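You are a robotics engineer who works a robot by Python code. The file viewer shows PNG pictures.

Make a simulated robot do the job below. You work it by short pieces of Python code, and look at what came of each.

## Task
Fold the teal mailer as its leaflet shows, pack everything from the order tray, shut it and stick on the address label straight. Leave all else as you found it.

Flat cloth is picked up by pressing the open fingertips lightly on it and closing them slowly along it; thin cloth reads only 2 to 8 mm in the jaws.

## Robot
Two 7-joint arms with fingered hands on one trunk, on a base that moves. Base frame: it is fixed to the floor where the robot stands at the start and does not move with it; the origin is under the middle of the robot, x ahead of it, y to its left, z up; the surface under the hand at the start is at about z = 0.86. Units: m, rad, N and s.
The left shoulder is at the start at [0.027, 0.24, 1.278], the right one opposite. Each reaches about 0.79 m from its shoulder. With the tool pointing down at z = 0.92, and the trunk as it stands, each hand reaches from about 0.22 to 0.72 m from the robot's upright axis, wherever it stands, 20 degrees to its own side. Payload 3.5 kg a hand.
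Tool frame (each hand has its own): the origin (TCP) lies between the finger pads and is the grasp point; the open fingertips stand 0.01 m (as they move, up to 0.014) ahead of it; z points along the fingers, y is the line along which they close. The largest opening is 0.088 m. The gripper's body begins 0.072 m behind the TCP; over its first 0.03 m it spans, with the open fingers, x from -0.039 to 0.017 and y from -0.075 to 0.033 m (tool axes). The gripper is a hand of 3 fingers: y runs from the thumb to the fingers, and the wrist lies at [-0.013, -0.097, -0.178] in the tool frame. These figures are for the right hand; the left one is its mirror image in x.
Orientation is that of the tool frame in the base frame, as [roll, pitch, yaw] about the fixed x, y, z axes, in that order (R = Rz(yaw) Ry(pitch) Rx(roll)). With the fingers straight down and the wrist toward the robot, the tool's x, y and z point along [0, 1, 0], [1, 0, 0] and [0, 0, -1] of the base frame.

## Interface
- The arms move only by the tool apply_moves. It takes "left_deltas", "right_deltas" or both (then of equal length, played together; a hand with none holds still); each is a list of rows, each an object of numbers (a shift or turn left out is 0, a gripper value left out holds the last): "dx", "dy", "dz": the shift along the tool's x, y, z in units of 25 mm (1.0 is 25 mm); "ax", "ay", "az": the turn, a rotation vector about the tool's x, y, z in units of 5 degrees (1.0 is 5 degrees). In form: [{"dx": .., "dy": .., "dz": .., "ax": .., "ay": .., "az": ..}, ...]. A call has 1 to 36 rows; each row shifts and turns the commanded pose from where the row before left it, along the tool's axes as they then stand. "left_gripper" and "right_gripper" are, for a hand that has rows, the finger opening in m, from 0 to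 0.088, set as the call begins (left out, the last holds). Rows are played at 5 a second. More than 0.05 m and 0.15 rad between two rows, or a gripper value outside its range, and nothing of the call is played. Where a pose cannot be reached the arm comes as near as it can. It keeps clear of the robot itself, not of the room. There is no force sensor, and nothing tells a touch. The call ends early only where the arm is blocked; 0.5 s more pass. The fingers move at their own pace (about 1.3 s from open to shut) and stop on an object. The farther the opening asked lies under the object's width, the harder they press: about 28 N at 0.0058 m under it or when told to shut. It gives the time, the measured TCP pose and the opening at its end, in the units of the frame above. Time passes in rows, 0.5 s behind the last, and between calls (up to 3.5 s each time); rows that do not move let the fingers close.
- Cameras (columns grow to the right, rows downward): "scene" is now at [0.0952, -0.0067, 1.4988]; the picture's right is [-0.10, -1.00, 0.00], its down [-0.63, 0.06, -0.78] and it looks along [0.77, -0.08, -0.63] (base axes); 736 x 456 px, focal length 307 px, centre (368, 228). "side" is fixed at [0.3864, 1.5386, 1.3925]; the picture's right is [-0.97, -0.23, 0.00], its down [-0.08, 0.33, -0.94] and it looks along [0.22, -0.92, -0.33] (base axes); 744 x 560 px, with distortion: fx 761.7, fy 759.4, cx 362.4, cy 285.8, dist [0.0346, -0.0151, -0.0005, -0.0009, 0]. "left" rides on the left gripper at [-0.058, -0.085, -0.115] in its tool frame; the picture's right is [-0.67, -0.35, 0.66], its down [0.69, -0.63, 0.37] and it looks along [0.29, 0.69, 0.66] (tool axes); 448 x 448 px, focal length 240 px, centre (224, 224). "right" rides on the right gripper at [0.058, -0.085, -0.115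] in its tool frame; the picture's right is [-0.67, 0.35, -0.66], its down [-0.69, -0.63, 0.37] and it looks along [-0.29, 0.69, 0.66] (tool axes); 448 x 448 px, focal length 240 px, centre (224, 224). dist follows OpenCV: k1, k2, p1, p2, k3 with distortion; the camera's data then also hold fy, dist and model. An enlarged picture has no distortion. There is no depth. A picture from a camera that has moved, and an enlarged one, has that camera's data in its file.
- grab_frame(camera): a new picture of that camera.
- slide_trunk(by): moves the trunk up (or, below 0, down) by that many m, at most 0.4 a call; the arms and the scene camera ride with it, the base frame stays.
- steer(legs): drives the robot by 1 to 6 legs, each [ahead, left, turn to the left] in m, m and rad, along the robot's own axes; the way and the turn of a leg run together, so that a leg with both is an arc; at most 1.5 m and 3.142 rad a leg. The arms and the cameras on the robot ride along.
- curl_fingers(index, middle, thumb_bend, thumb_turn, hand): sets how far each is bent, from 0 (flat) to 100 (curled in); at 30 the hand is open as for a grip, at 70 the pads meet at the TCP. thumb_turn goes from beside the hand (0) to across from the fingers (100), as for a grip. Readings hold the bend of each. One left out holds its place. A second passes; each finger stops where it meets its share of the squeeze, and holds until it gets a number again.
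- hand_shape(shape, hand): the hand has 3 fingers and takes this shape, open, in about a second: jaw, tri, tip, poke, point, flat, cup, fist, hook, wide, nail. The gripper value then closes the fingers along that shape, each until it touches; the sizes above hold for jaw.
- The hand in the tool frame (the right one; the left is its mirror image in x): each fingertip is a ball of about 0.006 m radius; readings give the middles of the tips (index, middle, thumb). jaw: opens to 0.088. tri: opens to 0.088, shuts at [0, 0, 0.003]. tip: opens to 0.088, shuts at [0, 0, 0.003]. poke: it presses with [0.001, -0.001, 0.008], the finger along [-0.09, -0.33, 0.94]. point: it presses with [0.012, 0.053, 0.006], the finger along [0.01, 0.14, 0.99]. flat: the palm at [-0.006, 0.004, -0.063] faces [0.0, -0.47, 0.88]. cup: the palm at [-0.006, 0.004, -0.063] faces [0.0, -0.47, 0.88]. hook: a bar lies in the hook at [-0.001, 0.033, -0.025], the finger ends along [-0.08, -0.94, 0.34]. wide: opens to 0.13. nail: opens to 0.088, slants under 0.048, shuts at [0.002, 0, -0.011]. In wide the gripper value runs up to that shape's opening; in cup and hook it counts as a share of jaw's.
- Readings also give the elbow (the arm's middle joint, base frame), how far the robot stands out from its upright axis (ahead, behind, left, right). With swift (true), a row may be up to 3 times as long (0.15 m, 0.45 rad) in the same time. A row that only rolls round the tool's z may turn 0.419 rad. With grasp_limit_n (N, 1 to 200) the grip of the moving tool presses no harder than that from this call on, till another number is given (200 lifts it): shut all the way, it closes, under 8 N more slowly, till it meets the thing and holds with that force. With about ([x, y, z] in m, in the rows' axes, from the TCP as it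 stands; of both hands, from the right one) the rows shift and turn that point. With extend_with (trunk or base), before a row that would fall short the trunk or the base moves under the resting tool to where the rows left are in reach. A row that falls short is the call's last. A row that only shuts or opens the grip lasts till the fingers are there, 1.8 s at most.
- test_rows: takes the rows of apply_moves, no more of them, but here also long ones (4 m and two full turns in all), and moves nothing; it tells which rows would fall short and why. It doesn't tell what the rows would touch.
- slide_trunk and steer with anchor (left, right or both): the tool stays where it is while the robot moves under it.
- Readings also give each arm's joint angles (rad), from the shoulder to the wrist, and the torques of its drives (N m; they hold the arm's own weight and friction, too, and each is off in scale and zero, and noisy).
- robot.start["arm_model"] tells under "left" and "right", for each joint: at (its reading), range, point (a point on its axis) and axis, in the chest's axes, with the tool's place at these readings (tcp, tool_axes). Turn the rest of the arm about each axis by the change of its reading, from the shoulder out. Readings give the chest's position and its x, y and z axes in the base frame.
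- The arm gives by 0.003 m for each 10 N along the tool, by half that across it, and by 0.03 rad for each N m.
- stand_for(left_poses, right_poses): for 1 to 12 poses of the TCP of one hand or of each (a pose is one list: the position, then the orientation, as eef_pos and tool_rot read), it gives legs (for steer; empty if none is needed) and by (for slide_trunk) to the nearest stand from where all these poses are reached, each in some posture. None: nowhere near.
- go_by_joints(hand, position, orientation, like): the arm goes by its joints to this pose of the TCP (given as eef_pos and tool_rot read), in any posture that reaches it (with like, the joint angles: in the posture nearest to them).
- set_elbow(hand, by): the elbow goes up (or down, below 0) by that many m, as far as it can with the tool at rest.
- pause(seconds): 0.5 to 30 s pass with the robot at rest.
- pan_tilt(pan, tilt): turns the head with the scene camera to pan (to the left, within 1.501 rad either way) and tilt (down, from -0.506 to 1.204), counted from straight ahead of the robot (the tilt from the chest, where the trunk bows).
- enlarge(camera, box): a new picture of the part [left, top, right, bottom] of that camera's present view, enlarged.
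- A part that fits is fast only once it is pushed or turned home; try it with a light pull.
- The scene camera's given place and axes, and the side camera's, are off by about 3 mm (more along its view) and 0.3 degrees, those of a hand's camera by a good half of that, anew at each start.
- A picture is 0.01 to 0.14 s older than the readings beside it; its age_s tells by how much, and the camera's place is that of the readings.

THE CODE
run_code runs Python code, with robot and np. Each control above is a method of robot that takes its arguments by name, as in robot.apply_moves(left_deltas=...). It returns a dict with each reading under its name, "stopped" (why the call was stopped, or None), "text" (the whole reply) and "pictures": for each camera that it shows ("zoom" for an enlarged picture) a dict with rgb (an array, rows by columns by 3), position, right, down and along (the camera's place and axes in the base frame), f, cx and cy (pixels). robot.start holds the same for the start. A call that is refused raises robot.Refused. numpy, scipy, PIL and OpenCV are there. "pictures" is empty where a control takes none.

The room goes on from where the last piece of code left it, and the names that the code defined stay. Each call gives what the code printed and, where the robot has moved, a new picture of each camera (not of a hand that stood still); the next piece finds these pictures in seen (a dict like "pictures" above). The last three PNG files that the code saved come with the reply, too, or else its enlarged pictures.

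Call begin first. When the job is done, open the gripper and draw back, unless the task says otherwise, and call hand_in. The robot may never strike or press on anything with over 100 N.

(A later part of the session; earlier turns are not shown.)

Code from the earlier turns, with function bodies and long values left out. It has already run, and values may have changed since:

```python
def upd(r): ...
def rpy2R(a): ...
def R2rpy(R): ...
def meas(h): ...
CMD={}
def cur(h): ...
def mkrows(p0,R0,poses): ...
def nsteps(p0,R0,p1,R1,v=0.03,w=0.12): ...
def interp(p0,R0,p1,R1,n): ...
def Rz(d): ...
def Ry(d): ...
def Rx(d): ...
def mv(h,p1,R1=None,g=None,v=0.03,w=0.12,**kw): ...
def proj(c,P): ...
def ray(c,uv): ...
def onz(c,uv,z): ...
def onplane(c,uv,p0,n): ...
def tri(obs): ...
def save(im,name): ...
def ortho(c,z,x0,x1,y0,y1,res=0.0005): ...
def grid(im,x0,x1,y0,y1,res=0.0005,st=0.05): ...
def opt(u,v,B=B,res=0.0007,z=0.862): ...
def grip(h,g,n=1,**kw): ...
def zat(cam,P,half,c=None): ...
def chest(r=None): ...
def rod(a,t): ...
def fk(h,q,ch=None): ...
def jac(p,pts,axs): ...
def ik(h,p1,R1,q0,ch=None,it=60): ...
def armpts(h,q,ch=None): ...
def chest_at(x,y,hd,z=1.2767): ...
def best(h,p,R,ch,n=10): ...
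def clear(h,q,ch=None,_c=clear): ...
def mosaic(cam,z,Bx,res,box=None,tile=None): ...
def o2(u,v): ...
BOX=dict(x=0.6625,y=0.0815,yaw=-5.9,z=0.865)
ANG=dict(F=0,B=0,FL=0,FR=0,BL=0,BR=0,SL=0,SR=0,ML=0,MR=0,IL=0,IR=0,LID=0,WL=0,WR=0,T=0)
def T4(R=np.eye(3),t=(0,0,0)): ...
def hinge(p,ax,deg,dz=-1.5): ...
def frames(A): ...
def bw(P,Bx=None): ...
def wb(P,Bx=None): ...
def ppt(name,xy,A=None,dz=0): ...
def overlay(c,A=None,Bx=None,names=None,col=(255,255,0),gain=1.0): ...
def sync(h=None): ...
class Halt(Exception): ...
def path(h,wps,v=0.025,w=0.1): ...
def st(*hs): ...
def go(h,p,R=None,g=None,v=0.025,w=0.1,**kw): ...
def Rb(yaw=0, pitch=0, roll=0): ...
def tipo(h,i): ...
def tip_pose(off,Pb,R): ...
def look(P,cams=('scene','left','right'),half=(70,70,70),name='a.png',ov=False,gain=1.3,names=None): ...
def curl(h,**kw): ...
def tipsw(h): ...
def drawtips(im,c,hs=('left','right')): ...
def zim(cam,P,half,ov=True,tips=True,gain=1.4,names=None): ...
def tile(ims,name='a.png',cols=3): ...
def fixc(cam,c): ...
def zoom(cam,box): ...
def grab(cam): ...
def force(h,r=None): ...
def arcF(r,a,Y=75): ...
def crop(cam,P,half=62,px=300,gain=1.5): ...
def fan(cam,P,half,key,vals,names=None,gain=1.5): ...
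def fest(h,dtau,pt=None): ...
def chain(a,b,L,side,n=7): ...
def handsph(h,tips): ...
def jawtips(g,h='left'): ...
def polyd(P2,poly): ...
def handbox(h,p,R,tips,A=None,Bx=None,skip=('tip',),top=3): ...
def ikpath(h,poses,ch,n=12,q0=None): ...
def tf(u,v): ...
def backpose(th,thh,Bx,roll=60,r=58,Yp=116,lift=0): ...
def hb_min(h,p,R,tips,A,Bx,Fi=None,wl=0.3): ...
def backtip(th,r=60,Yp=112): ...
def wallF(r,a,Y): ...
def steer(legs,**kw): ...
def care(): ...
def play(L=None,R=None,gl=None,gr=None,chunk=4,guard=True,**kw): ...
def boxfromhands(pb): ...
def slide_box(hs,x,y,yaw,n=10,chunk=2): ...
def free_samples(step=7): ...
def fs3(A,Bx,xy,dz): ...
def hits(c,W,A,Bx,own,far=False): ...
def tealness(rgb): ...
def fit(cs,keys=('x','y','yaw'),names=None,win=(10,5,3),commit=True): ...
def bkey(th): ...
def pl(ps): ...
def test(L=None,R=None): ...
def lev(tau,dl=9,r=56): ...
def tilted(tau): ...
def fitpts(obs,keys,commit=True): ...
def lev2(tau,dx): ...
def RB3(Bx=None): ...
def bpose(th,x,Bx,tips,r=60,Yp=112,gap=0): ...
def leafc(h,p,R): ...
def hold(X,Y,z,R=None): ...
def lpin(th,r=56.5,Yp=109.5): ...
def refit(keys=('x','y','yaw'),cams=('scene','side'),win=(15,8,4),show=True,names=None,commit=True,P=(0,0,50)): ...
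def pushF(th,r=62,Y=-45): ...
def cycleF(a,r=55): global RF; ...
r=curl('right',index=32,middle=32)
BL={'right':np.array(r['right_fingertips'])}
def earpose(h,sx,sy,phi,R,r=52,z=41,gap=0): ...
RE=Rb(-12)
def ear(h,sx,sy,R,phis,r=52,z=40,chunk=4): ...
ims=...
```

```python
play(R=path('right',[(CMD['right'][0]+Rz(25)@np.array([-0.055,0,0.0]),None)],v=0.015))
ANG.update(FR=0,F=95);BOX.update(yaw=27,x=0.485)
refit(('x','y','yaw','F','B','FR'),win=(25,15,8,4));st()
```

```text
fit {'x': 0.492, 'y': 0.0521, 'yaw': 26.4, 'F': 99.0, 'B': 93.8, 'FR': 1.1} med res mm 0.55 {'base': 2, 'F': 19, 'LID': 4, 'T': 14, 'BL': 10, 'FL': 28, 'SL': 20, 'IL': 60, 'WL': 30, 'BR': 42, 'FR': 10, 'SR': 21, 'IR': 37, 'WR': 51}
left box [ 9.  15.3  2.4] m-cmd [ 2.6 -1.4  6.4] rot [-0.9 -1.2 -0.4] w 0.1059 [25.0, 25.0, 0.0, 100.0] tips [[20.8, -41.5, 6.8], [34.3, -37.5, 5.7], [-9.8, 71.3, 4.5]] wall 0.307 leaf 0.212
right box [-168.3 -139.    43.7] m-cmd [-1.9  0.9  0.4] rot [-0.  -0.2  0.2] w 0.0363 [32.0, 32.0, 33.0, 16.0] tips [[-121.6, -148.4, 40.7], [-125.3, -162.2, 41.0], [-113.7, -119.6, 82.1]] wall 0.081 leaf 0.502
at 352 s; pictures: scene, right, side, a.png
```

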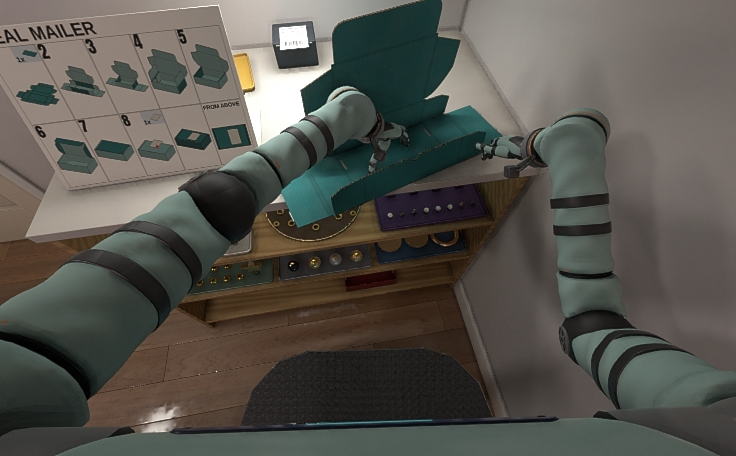

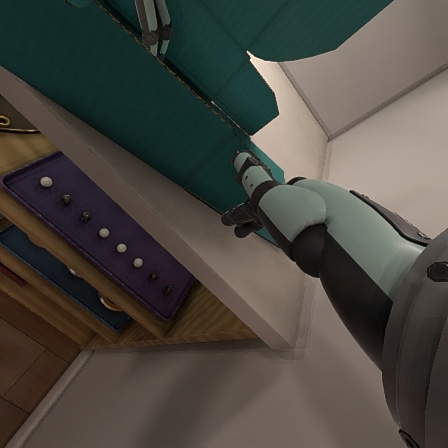

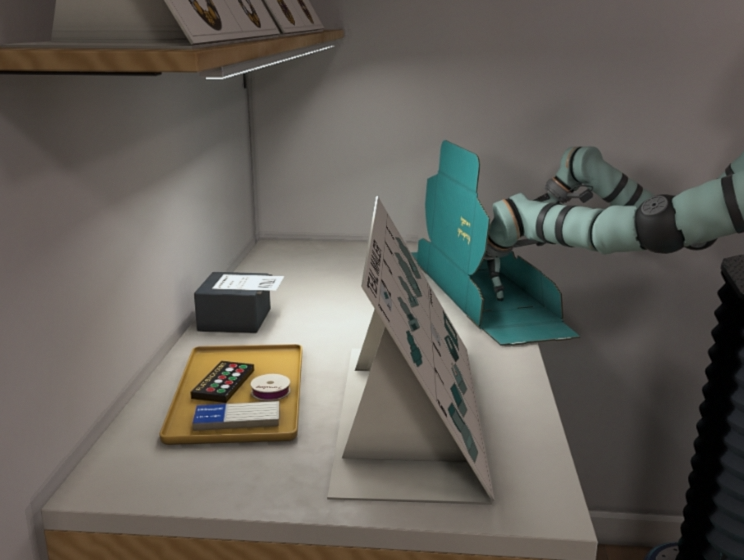

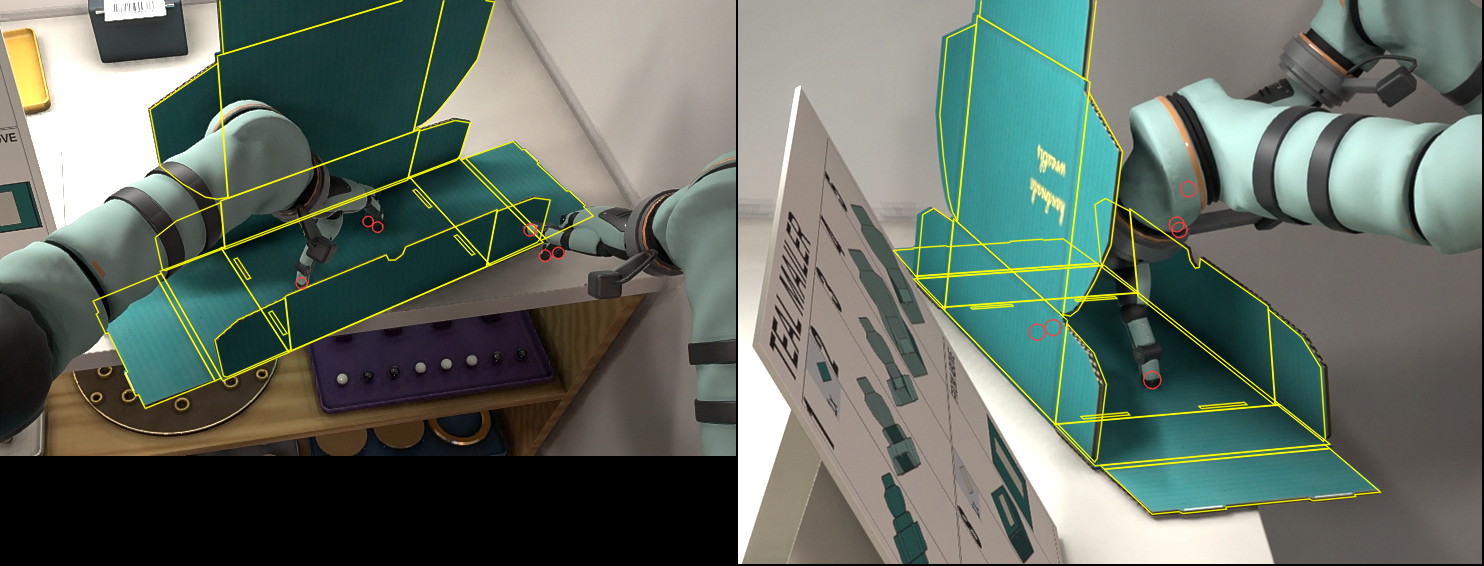

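```python
def blade(h,P,R): return bw(P)-R@BL[h][:2].mean(0),R
RE=Rb(-8)
def trimF(a,Y=-85,z=50):
    X=lambda t:-79.7-(z+1.5)/np.tan(np.radians(t))+8.5
    play(R=path('right',[blade('right',[X(a),Y,z],RE),blade('right',[X(104),Y,z],RE)],v=0.008),chunk=8)
    refit(('x','y','yaw','F'),win=(12,6,3),show=False)
play(R=path('right',[blade('right',[-120,-150,95],RE),blade('right',[-50,-85,95],RE),blade('right',[-50,-85,50],RE)]),chunk=3)
trimF(85)
if ANG['F']>92: trimF(85-(ANG['F']-90.5)*1.1)
refit(('x','y','yaw','F','B'))
```

```text
fit {'x': 0.4919, 'y': 0.0521, 'yaw': 26.4, 'F': 87.4} med res mm 0.62 {'base': 2, 'F': 23, 'LID': 4, 'T': 12, 'BL': 10, 'FL': 28, 'SL': 20, 'IL': 60, 'WL': 31, 'BR': 42, 'FR': 1, 'SR': 12, 'IR': 26, 'WR': 53}
fit {'x': 0.4918, 'y': 0.0521, 'yaw': 26.4, 'F': 87.4, 'B': 93.8} med res mm 0.62 {'base': 2, 'F': 23, 'LID': 4, 'T': 12, 'BL': 10, 'FL': 28, 'SL': 20, 'IL': 60, 'WL': 31, 'BR': 42, 'FR': 1, 'SR': 12, 'IR': 26, 'WR': 53}
at 357 s; pictures: scene, right, side, a.png
```

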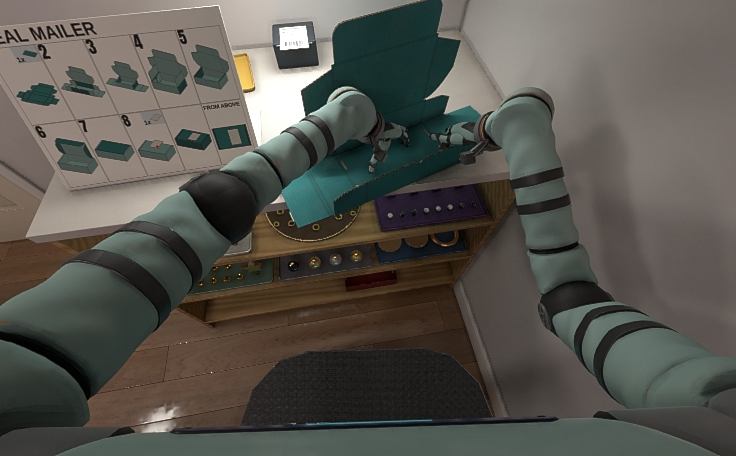

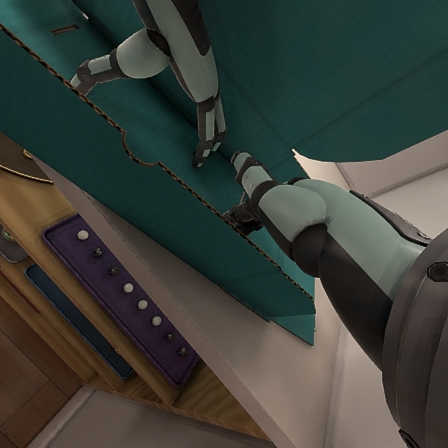

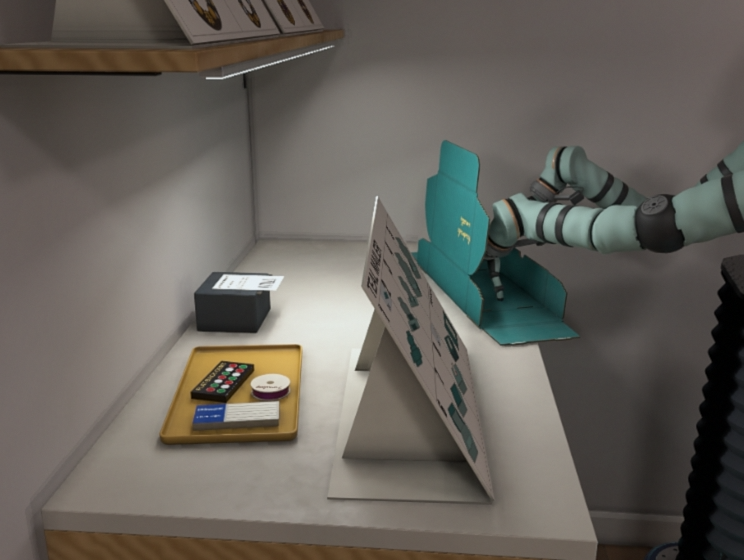

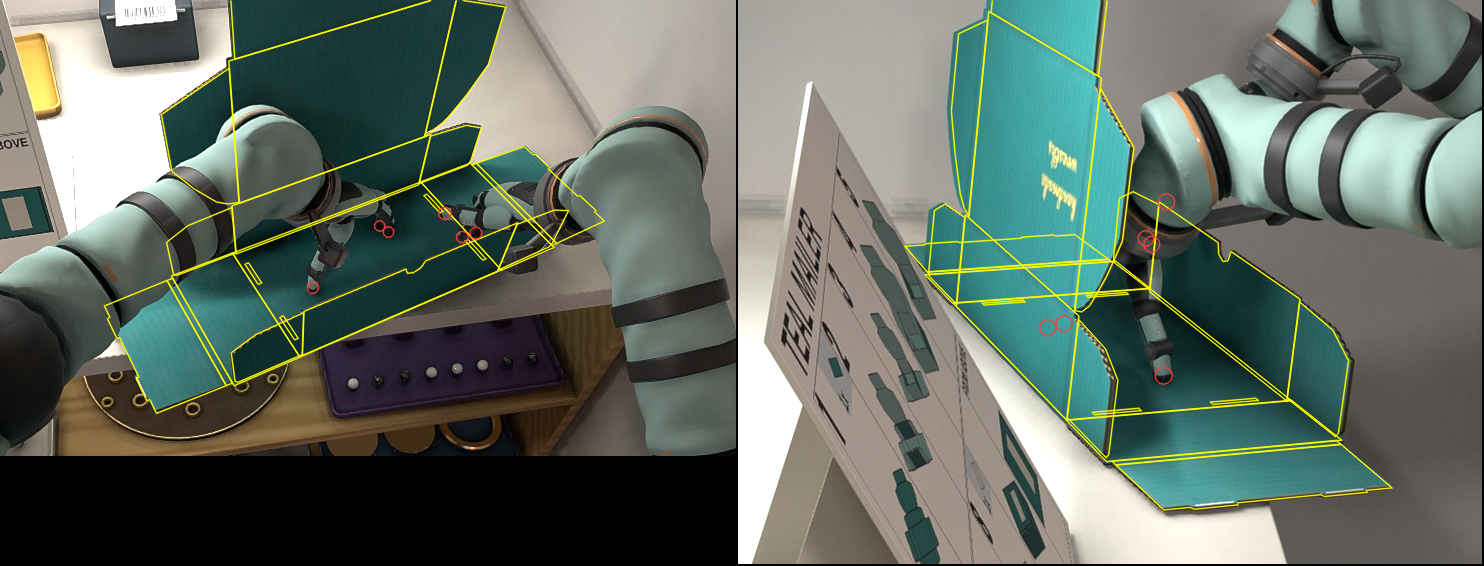

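```python
play(R=path('right',[blade('right',[-40,-95,120],RE),blade('right',[20,-100,190],Rb(-8,20))]),chunk=3)
r=curl('right',thumb_turn=100,thumb_bend=100);print(r['right_fingertips'],r['right_bend']);BL['right']=np.array(r['right_fingertips']);sync('right')
RT=Rb(-8,20)
def lidang(): 
    A,_=fit([zat('side',bw([0,0,100]),150),zat('scene',bw([0,0,60]),190)],('B',),win=(10,5,3),commit=True);return A['B']
for X in (58,64,69,73,76,79):
    play(R=path('right',[blade('right',[X,-95,190],RT)],v=0.008))
    if lidang()<89.3: break
play(R=path('right',[blade('right',[40,-95,190],RT)],v=0.012));lidang()
tile([zim('side',meas('right')[0]+[0,0,0.03],70,ov=False),zim('right',meas('right')[0],150,ov=False)]);st()
```

```text
[[0.006, 0.0475, 0.0026], [-0.0098, 0.0479, 0.0028], [0.0279, 0.0318, -0.0341]] [32.0, 32.0, 100.0, 30.0]
fit {'B': 93.8} med res mm 0.8 {'base': 2, 'F': 23, 'LID': 4, 'T': 55, 'BL': 9, 'FL': 28, 'SL': 20, 'IL': 60, 'WL': 31, 'BR': 42, 'FR': 10, 'SR': 21, 'IR': 48, 'WR': 44}
fit {'B': 91.9} med res mm 0.76 {'base': 2, 'F': 23, 'LID': 4, 'T': 54, 'BL': 9, 'FL': 28, 'SL': 20, 'IL': 60, 'WL': 37, 'BR': 42, 'FR': 10, 'SR': 21, 'IR': 48, 'WR': 41}
fit {'B': 90.5} med res mm 0.73 {'base': 2, 'F': 23, 'LID': 4, 'T': 53, 'BL': 9, 'FL': 28, 'SL': 20, 'IL': 60, 'WL': 37, 'BR': 42, 'FR': 10, 'SR': 21, 'IR': 47, 'WR': 41}
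fit {'B': 89.4} med res mm 0.71 {'base': 2, 'F': 23, 'LID': 4, 'T': 53, 'BL': 9, 'FL': 28, 'SL': 20, 'IL': 60, 'WL': 36, 'BR': 42, 'FR': 10, 'SR': 21, 'IR': 47, 'WR': 41}
fit {'B': 88.6} med res mm 0.75 {'base': 2, 'F': 23, 'LID': 5, 'T': 53, 'BL': 9, 'FL': 28, 'SL': 20, 'IL': 60, 'WL': 37, 'BR': 42, 'FR': 10, 'SR': 21, 'IR': 46, 'WR': 41}
fit {'B': 88.6} med res mm 0.69 {'base': 2, 'F': 23, 'LID': 5, 'T': 53, 'BL': 9, 'FL': 28, 'SL': 20, 'IL': 60, 'WL': 37, 'BR': 42, 'FR': 10, 'SR': 21, 'IR': 49, 'WR': 45}
left box [ 9.4 16.1  3.8] m-cmd [ 2.4 -0.5  7.8] rot [-1.1 -1.2 -0.2] w 0.1053 [25.0, 24.0, 0.0, 100.0] tips [[21.4, -40.6, 8.3], [34.7, -37.7, 6.0], [-9.5, 72.1, 6.8]] wall 0.306 leaf 0.212
right box [ -6.4 -86.9 174.8] m-cmd [-1.2 -0.7 -1.4] rot [-0.1  0.1 -0.5] w 0.0312 [32.0, 32.0, 100.0, 30.0] tips [[39.6, -87.7, 188.5], [37.7, -103.4, 188.5], [15.5, -62.6, 217.9]] wall 0.125 leaf 0.397
at 370 s; pictures: scene, right, side, a.png
```

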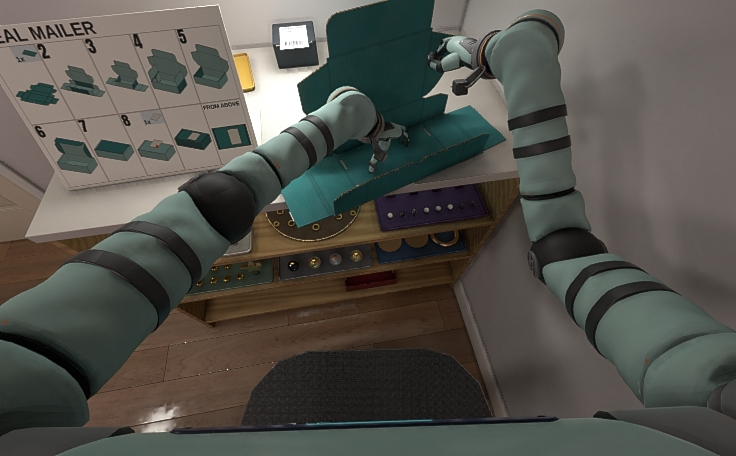

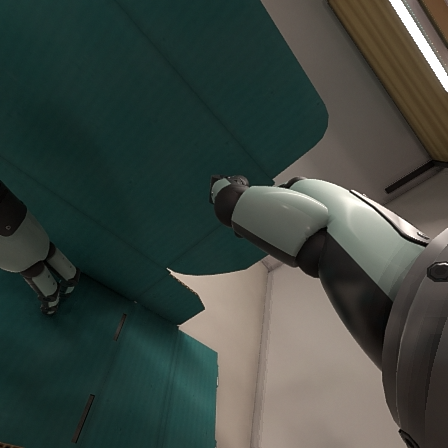

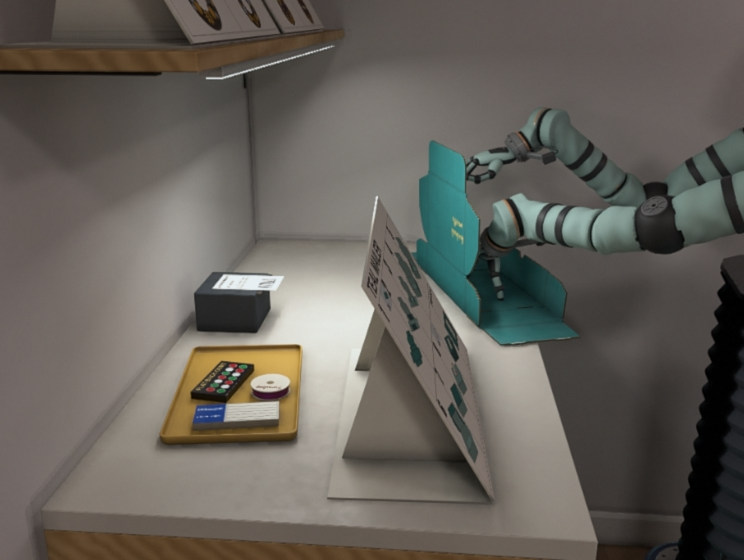

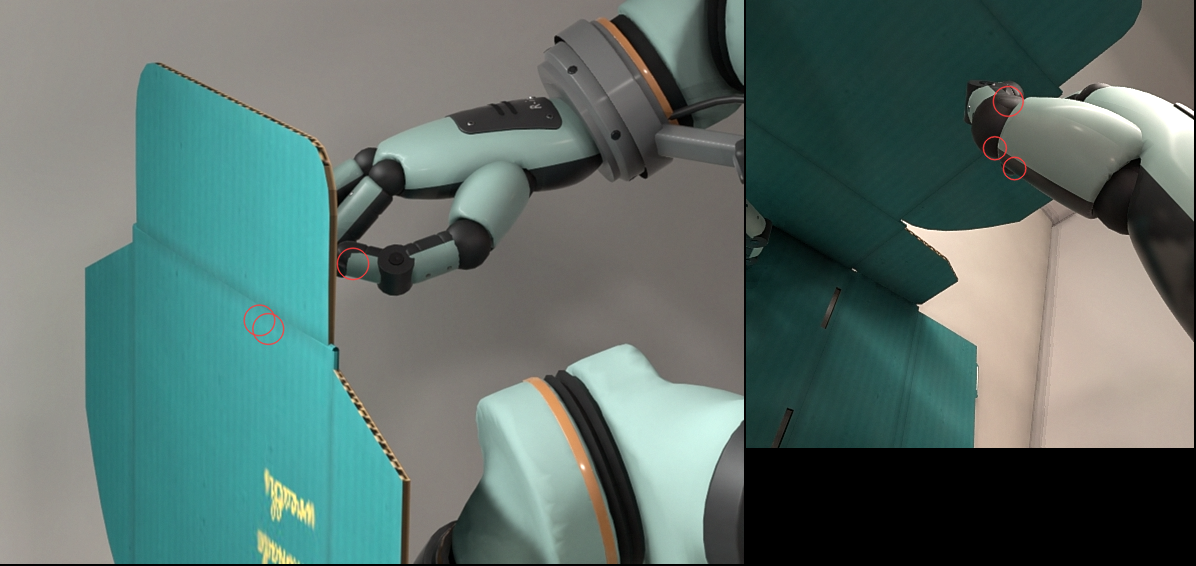

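```python
play(R=path('right',[blade('right',[-10,-170,150],Rb(-12,5))]),chunk=3)
upd(robot.hand_shape(shape='jaw',hand='right'));upd(robot.pause(seconds=0.6))
r=curl('right',thumb_bend=100);print(r['right_fingertips'],r['right_bend']);BL['right']=np.array(r['right_fingertips']);sync('right')
ANG['FR']=0
def RBK(phi,yaw=-14): return Rb(yaw,np.interp(phi,[0,60,100],[-8,0,10]))
for phi,rr in ((0,60),(25,58),(50,55),(90,52),(130,52)):
    print(phi,handbox('right',*earpose('right',1,-1,phi,RBK(phi),r=rr,z=11),BL['right'],dict(ANG,BR=phi),top=6,skip=()))
tile([zim('side',meas('right')[0]+[0,0,0.03],70,ov=False),zim('right',meas('right')[0],150,ov=False)]);st()
```

```text
[[0.0048, 0.048, 0.0036], [-0.0088, 0.0497, 0.0027], [0.0109, 0.0243, -0.0232]] [31.0, 30.0, 98.0, 85.0]
0 [('BR:tip', 0), ('BR:fing', 5), ('BR:fdist', 6), ('SR:tip', 7), ('table:tip', 8), ('WR:palm', 9)]
25 [('BR:tip', 0), ('BR:fing', 1), ('SR:tip', 5), ('BR:fdist', 5), ('table:tip', 8), ('MR:tip', 10)]
50 [('BR:fing', -2), ('BR:tip', 0), ('BR:fdist', 4), ('SR:tip', 5), ('table:tip', 8), ('SR:fdist', 15)]
90 [('BR:fing', -2), ('BR:tip', -2), ('BR:fdist', 1), ('SR:tip', 4), ('base:tip', 5), ('F:flange', 6)]
130 [('BR:fing', -3), ('BR:fdist', -1), ('BR:tip', 0), ('F:flange', 1), ('base:tip', 4), ('table:tip', 7)]
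left box [ 9.3 15.6  3.7] m-cmd [ 2.5 -1.   7.7] rot [-0.9 -1.1 -0.3] w 0.1059 [25.0, 25.0, 0.0, 100.0] tips [[21.2, -41.1, 8.1], [33.8, -37.7, 7.9], [-10.1, 71.5, 5.4]] wall 0.305 leaf 0.213
right box [ -57.8 -158.5  148.6] m-cmd [0. 0. 0.] rot [0. 0. 0.] w 0.0202 [31.0, 30.0, 98.0, 85.0] tips [[-9.8, -163.9, 149.1], [-11.0, -177.5, 150.1], [-33.8, -152.6, 173.9]] wall 0.085 leaf 0.479
at 375 s; pictures: scene, right, side, a.png
```

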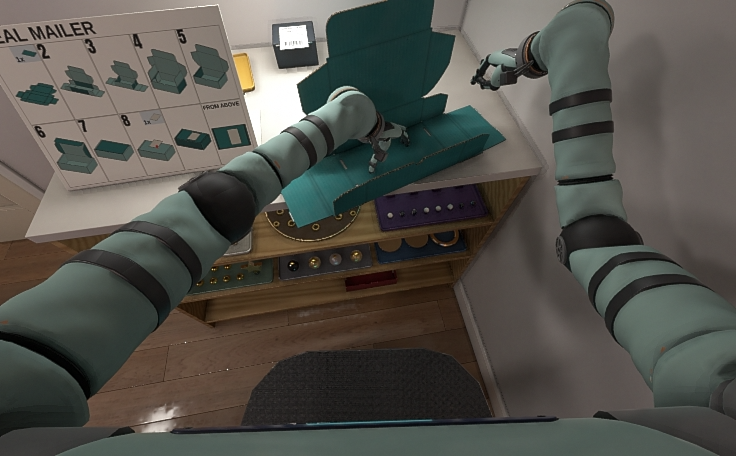

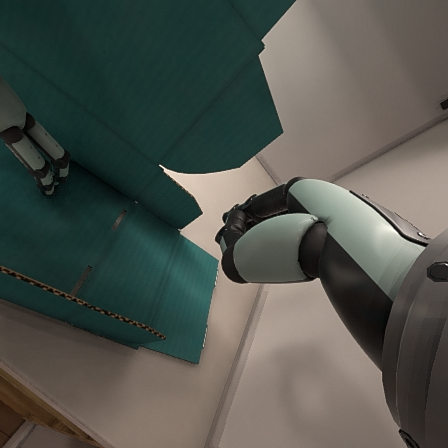

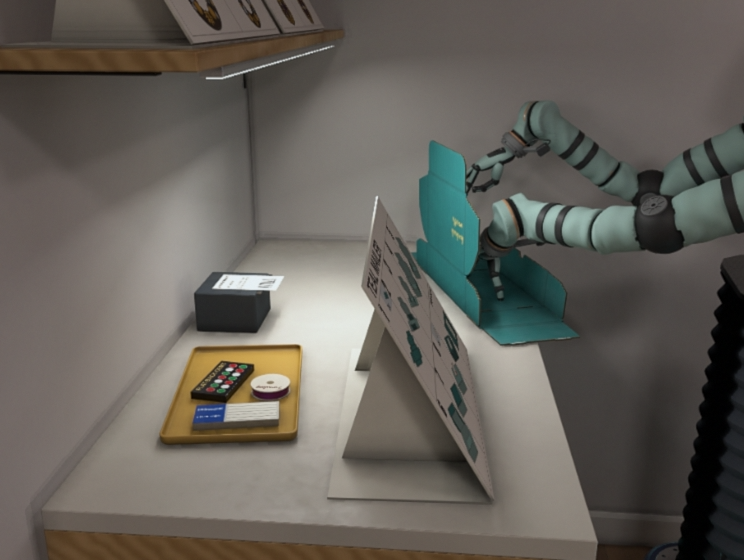

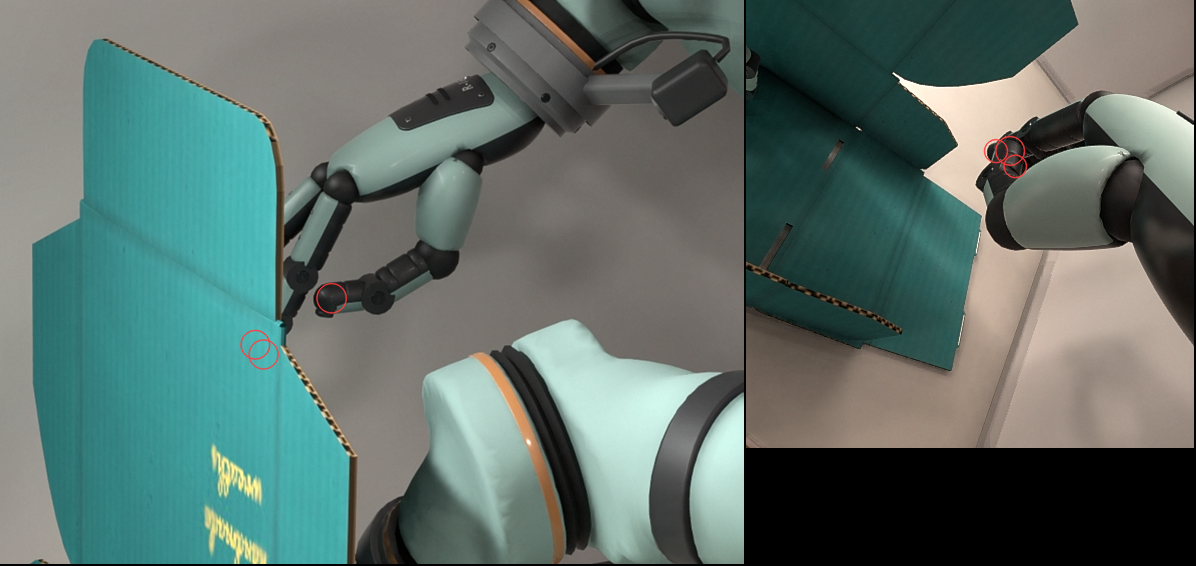

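```python
upd(robot.hand_shape(shape='jaw',hand='right'));r=play(R=[CMD['right']]*4,gr=0.08);print(r['right_fingertips']);BL['right']=np.array(r['right_fingertips'])
def RBK(phi,yaw=-12,s=1): return Rb(yaw*s,-3,s*np.interp(phi,[0,70],[0,15]))
for phi,rr in ((0,60),(25,58),(50,55),(90,52),(130,52)):
    print(phi,handbox('right',*earpose('right',1,-1,phi,RBK(phi),r=rr,z=12),BL['right'],dict(ANG,BR=phi),top=6,skip=()))
R0=RBK(0)
P=path('right',[blade('right',[60,-220,70],R0),blade('right',[98,-218,25],R0),blade('right',[98,-205,13],R0),blade('right',[96,-182,12],R0)],v=0.02)
print([handbox('right',p,R,BL['right'],top=1,skip=())[0] for p,R in P]);test(R=P)
```

```text
[[0.0046, 0.0461, 0.0028], [-0.0088, 0.0458, 0.0032], [0.0004, -0.0457, 0.0024]]
0 [('BR:tip', 0), ('BR:fing', 4), ('BR:fdist', 6), ('SR:tip', 8), ('table:tip', 9), ('MR:tip', 12)]
25 [('BR:tip', 0), ('BR:fing', 4), ('SR:tip', 5), ('BR:fdist', 6), ('table:tip', 8), ('MR:tip', 11)]
50 [('BR:tip', 0), ('SR:tip', 5), ('BR:fdist', 6), ('table:tip', 8), ('BR:fing', 8), ('SR:fdist', 15)]
90 [('BR:tip', 0), ('BR:fdist', 4), ('SR:tip', 4), ('BR:fing', 6), ('table:tip', 7), ('base:tip', 8)]
130 [('BR:fing', -1), ('BR:fdist', -1), ('BR:tip', 0), ('base:tip', 4), ('table:tip', 7), ('F:thumb', 12)]
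[('FR:tip', 58), ('FR:tip', 47), ('FR:tip', 40), ('WR:fing', 34), ('WR:fing', 32), ('BR:tip', 25), ('BR:tip', 13), ('BR:tip', 12), ('BR:tip', 19), ('table:tip', 10), ('BR:tip', 9), ('BR:tip', 7)]
right hand would fall short: row 6, 7, 8, 9 (row 6: the arm is stretched; short by 0.004 m and 0.0 rad; the last pose is in reach with the trunk moved by -0.15 m; with extend_with the robot looks for a place from which the rows are in reach)
at 377 s; pictures: scene, right, side
```

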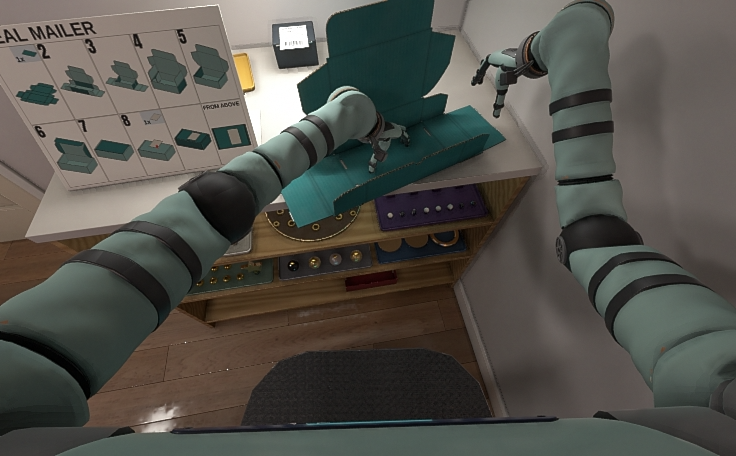

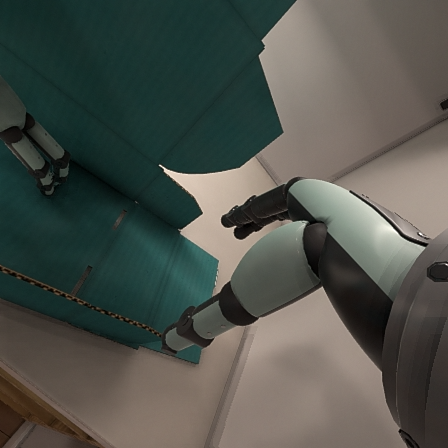

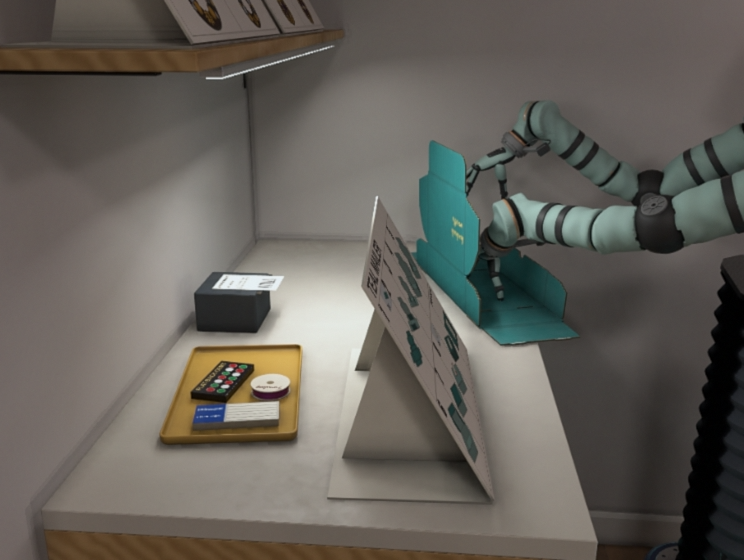

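```python
def hold_up(h,dz=0.018): play(**{'L' if h=='left' else 'R':path(h,[(CMD[h][0]+[0,0,dz],None)],v=0.008)})
hold_up('left')
steer([[0.09,0,0]],anchor='both');care()
refit(('x','y','yaw','F','B'),show=False)
play(L=path('left',[(bw([5,22,10]),Rb(-72))],v=0.008));play(L=path('left',[(bw([5,22,-3]),None)],v=0.004))
R0=RBK(0)
P=path('right',[blade('right',[60,-220,70],R0),blade('right',[98,-218,25],R0),blade('right',[98,-205,13],R0),blade('right',[96,-182,12],R0)],v=0.02)
play(R=P,chunk=2);st()
tile([zim('scene',bw([80,-150,30]),70),zim('right',bw([80,-170,20]),150)])
```

```text
robot [-0.0298, 0.1375, -0.003]
fit {'x': 0.492, 'y': 0.0518, 'yaw': 26.4, 'F': 87.3, 'B': 88.5} med res mm 0.59 {'base': 2, 'F': 24, 'LID': 4, 'T': 11, 'BL': 9, 'FL': 28, 'SL': 21, 'IL': 72, 'WL': 36, 'BR': 42, 'FR': 11, 'SR': 22, 'IR': 49, 'WR': 48}
left box [ 5.8 22.4  3.5] m-cmd [0.6 0.7 6.5] rot [-0.5 -0.6 -0. ] w 0.1008 [25.0, 24.0, 6.0, 99.0] tips [[18.9, -34.2, 7.2], [32.8, -31.2, 6.2], [-13.0, 78.7, 5.9]] wall 0.312 leaf 0.181
right box [  50.9 -168.    19. ] m-cmd [-1.8  1.8  1.6] rot [-0.  -0.2  0.1] w 0.08 [33.0, 33.0, 34.0, 98.0] tips [[96.7, -173.0, 14.0], [93.6, -186.1, 13.6], [4.2, -158.9, 20.0]] wall 0.11 leaf 0.396
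at 389 s; pictures: scene, right, left, side, a.png
```

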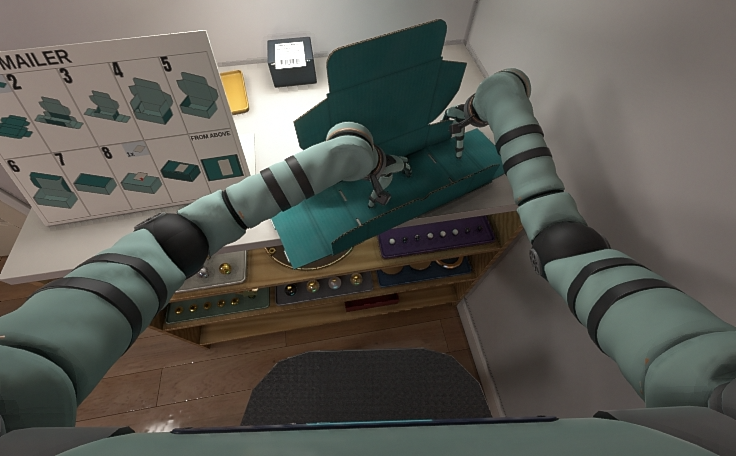

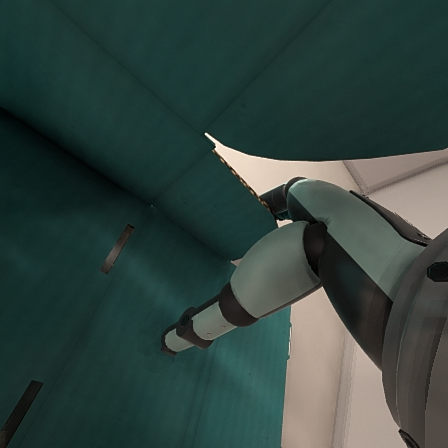

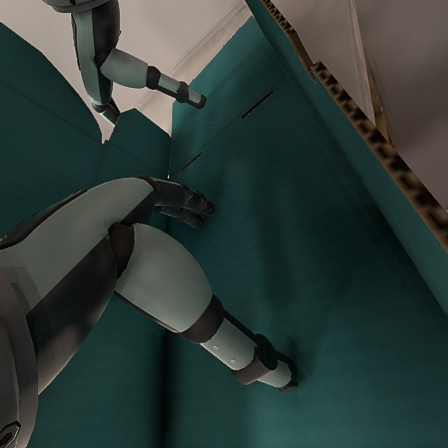

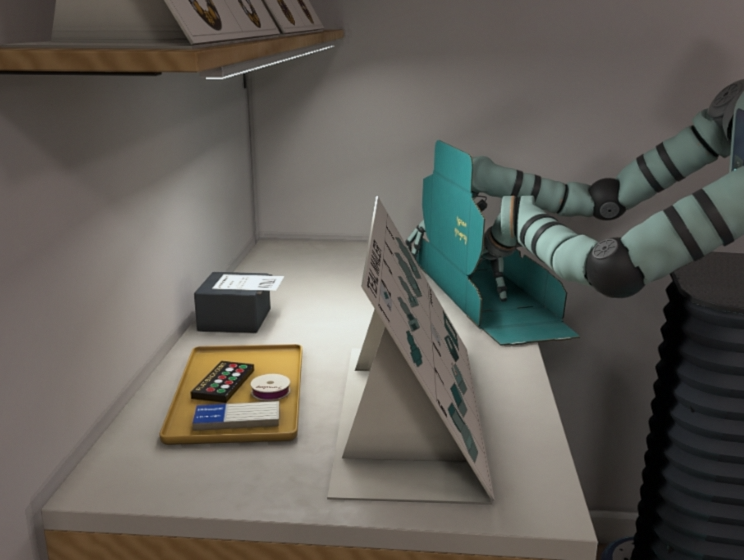

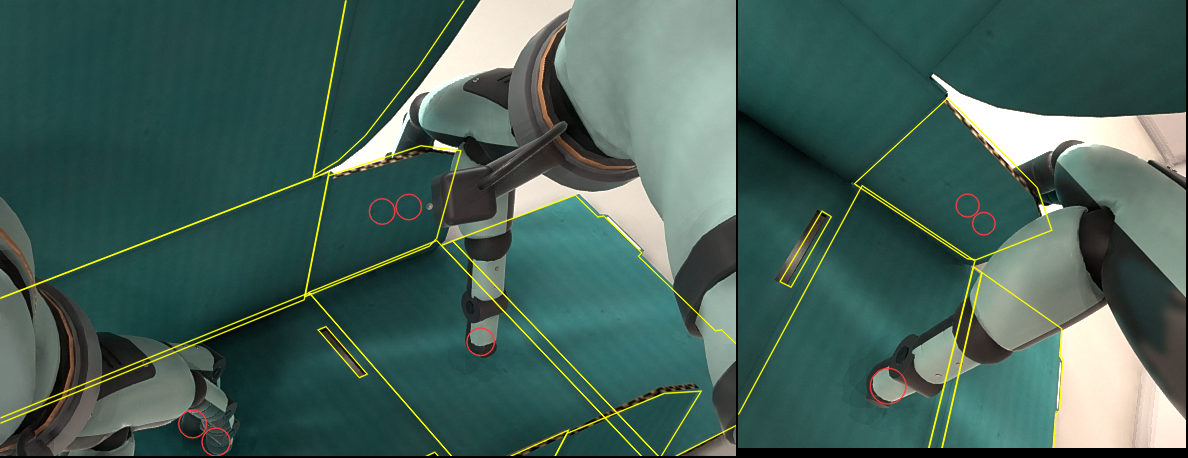

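```python
def bear(h,phis,z=11):
    s=1 if h=='right' else -1
    P=[earpose(h,1,-s,f,RBK(f,s=s),r=np.interp(f,[0,60],[60,53]),z=z) for f in phis]
    return play(**{'L' if h=='left' else 'R':P},chunk=4)
bear('right',(0,8,16,25,35,45));ANG['BR']=45
refit(('x','y','yaw','F','B'),show=False)
tile([zim('scene',bw([60,-130,30]),70),zim('left',bw([60,-130,30]),90)]);st()
```

```text
fit {'x': 0.4823, 'y': 0.0544, 'yaw': 21.3, 'F': 86.1, 'B': 87.1} med res mm 0.63 {'base': 1, 'F': 25, 'BL': 10, 'FL': 28, 'SL': 21, 'IL': 60, 'WL': 5, 'BR': 2, 'FR': 1, 'IR': 16, 'WR': 4}
left box [10.5 15.2  2.1] m-cmd [-0.1 -1.3  5.1] rot [-0.7 -0.7 -0.4] w 0.1062 [25.0, 25.0, 0.0, 100.0] tips [[28.2, -40.1, 6.0], [41.0, -34.7, 5.4], [-12.5, 69.5, 5.3]] wall 0.309 leaf 0.184
right box [  25.9 -159.4   18.2] m-cmd [-0.7  1.1  1.5] rot [ 0.  -0.1 -0. ] w 0.0803 [32.0, 33.0, 34.0, 98.0] tips [[73.0, -160.0, 14.8], [70.0, -174.1, 11.3], [-21.3, -154.1, 19.2]] wall 0.082 leaf 0.43
at 392 s; pictures: scene, right, left, side, a.png
```

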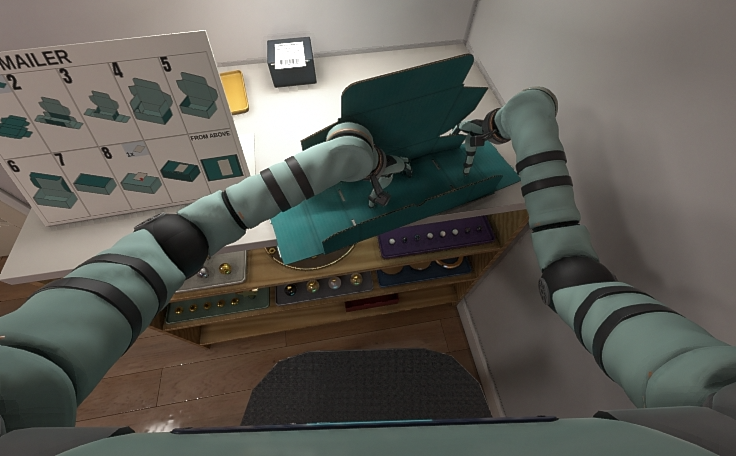

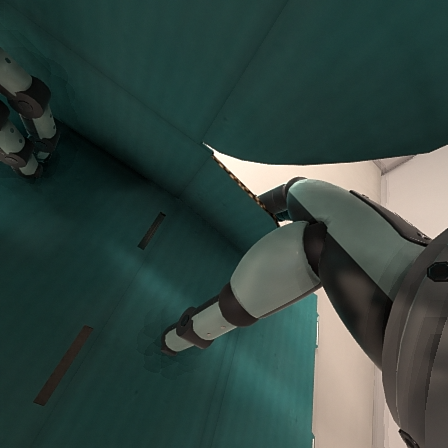

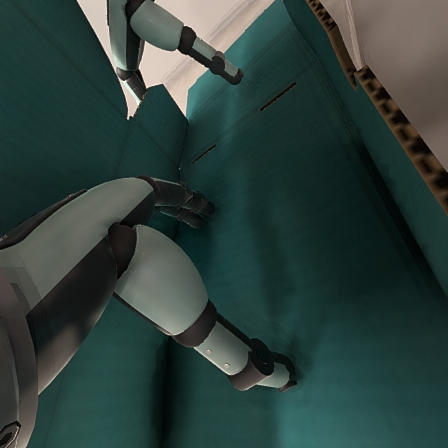

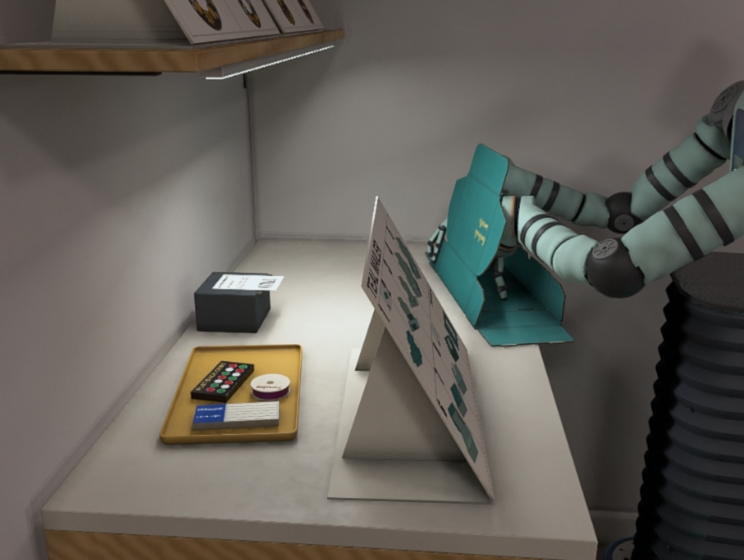

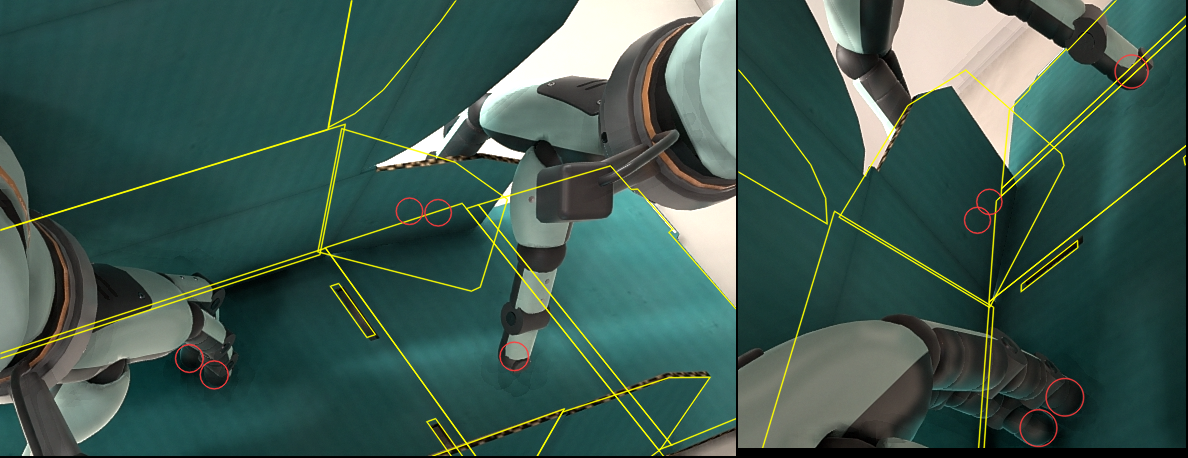

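```python
ANG['BR']=0
play(R=path('right',[blade('right',[96,-180,13],Rb(-8,-3,3))],v=0.008),chunk=3)
refit(('x','y','yaw','F','B','BR'),show=False,win=(20,10,4))
tile([zim('left',bw([80,-150,5]),40,ov=False,tips=False,gain=2.5),zim('right',bw([80,-140,5]),45,ov=False,tips=False,gain=2.5),zim('side',bw([80,160,5]),62,ov=False,tips=False,gain=1.5),zim('scene',bw([-80,160,5]),62,ov=False,tips=False,gain=2),zim('side',bw([-80,160,5]),62,ov=False,tips=False,gain=1.5)],cols=3);st()
```

```text
fit {'x': 0.4806, 'y': 0.0539, 'yaw': 20.7, 'F': 87.3, 'B': 98.9, 'BR': 3.2} med res mm 0.61 {'base': 2, 'F': 26, 'LID': 5, 'T': 15, 'BL': 10, 'FL': 29, 'SL': 20, 'IL': 61, 'WL': 33, 'BR': 32, 'FR': 11, 'SR': 21, 'IR': 35, 'WR': 51}
left box [12.2 15.4  1.8] m-cmd [-0.1 -1.1  4.8] rot [-0.6 -0.5 -0.4] w 0.1057 [25.0, 24.0, 0.0, 100.0] tips [[30.4, -39.7, 5.5], [42.7, -34.6, 4.7], [-10.8, 69.9, 4.0]] wall 0.309 leaf 0.184
right box [  55.  -168.    20.7] m-cmd [-0.8  3.2  2.2] rot [-0.  -0.1 -0. ] w 0.0803 [33.0, 34.0, 34.0, 98.0] tips [[99.4, -169.1, 14.7], [97.6, -182.9, 14.1], [7.8, -162.4, 21.8]] wall 0.101 leaf 0.411
at 393 s; pictures: scene, right, side, a.png
```

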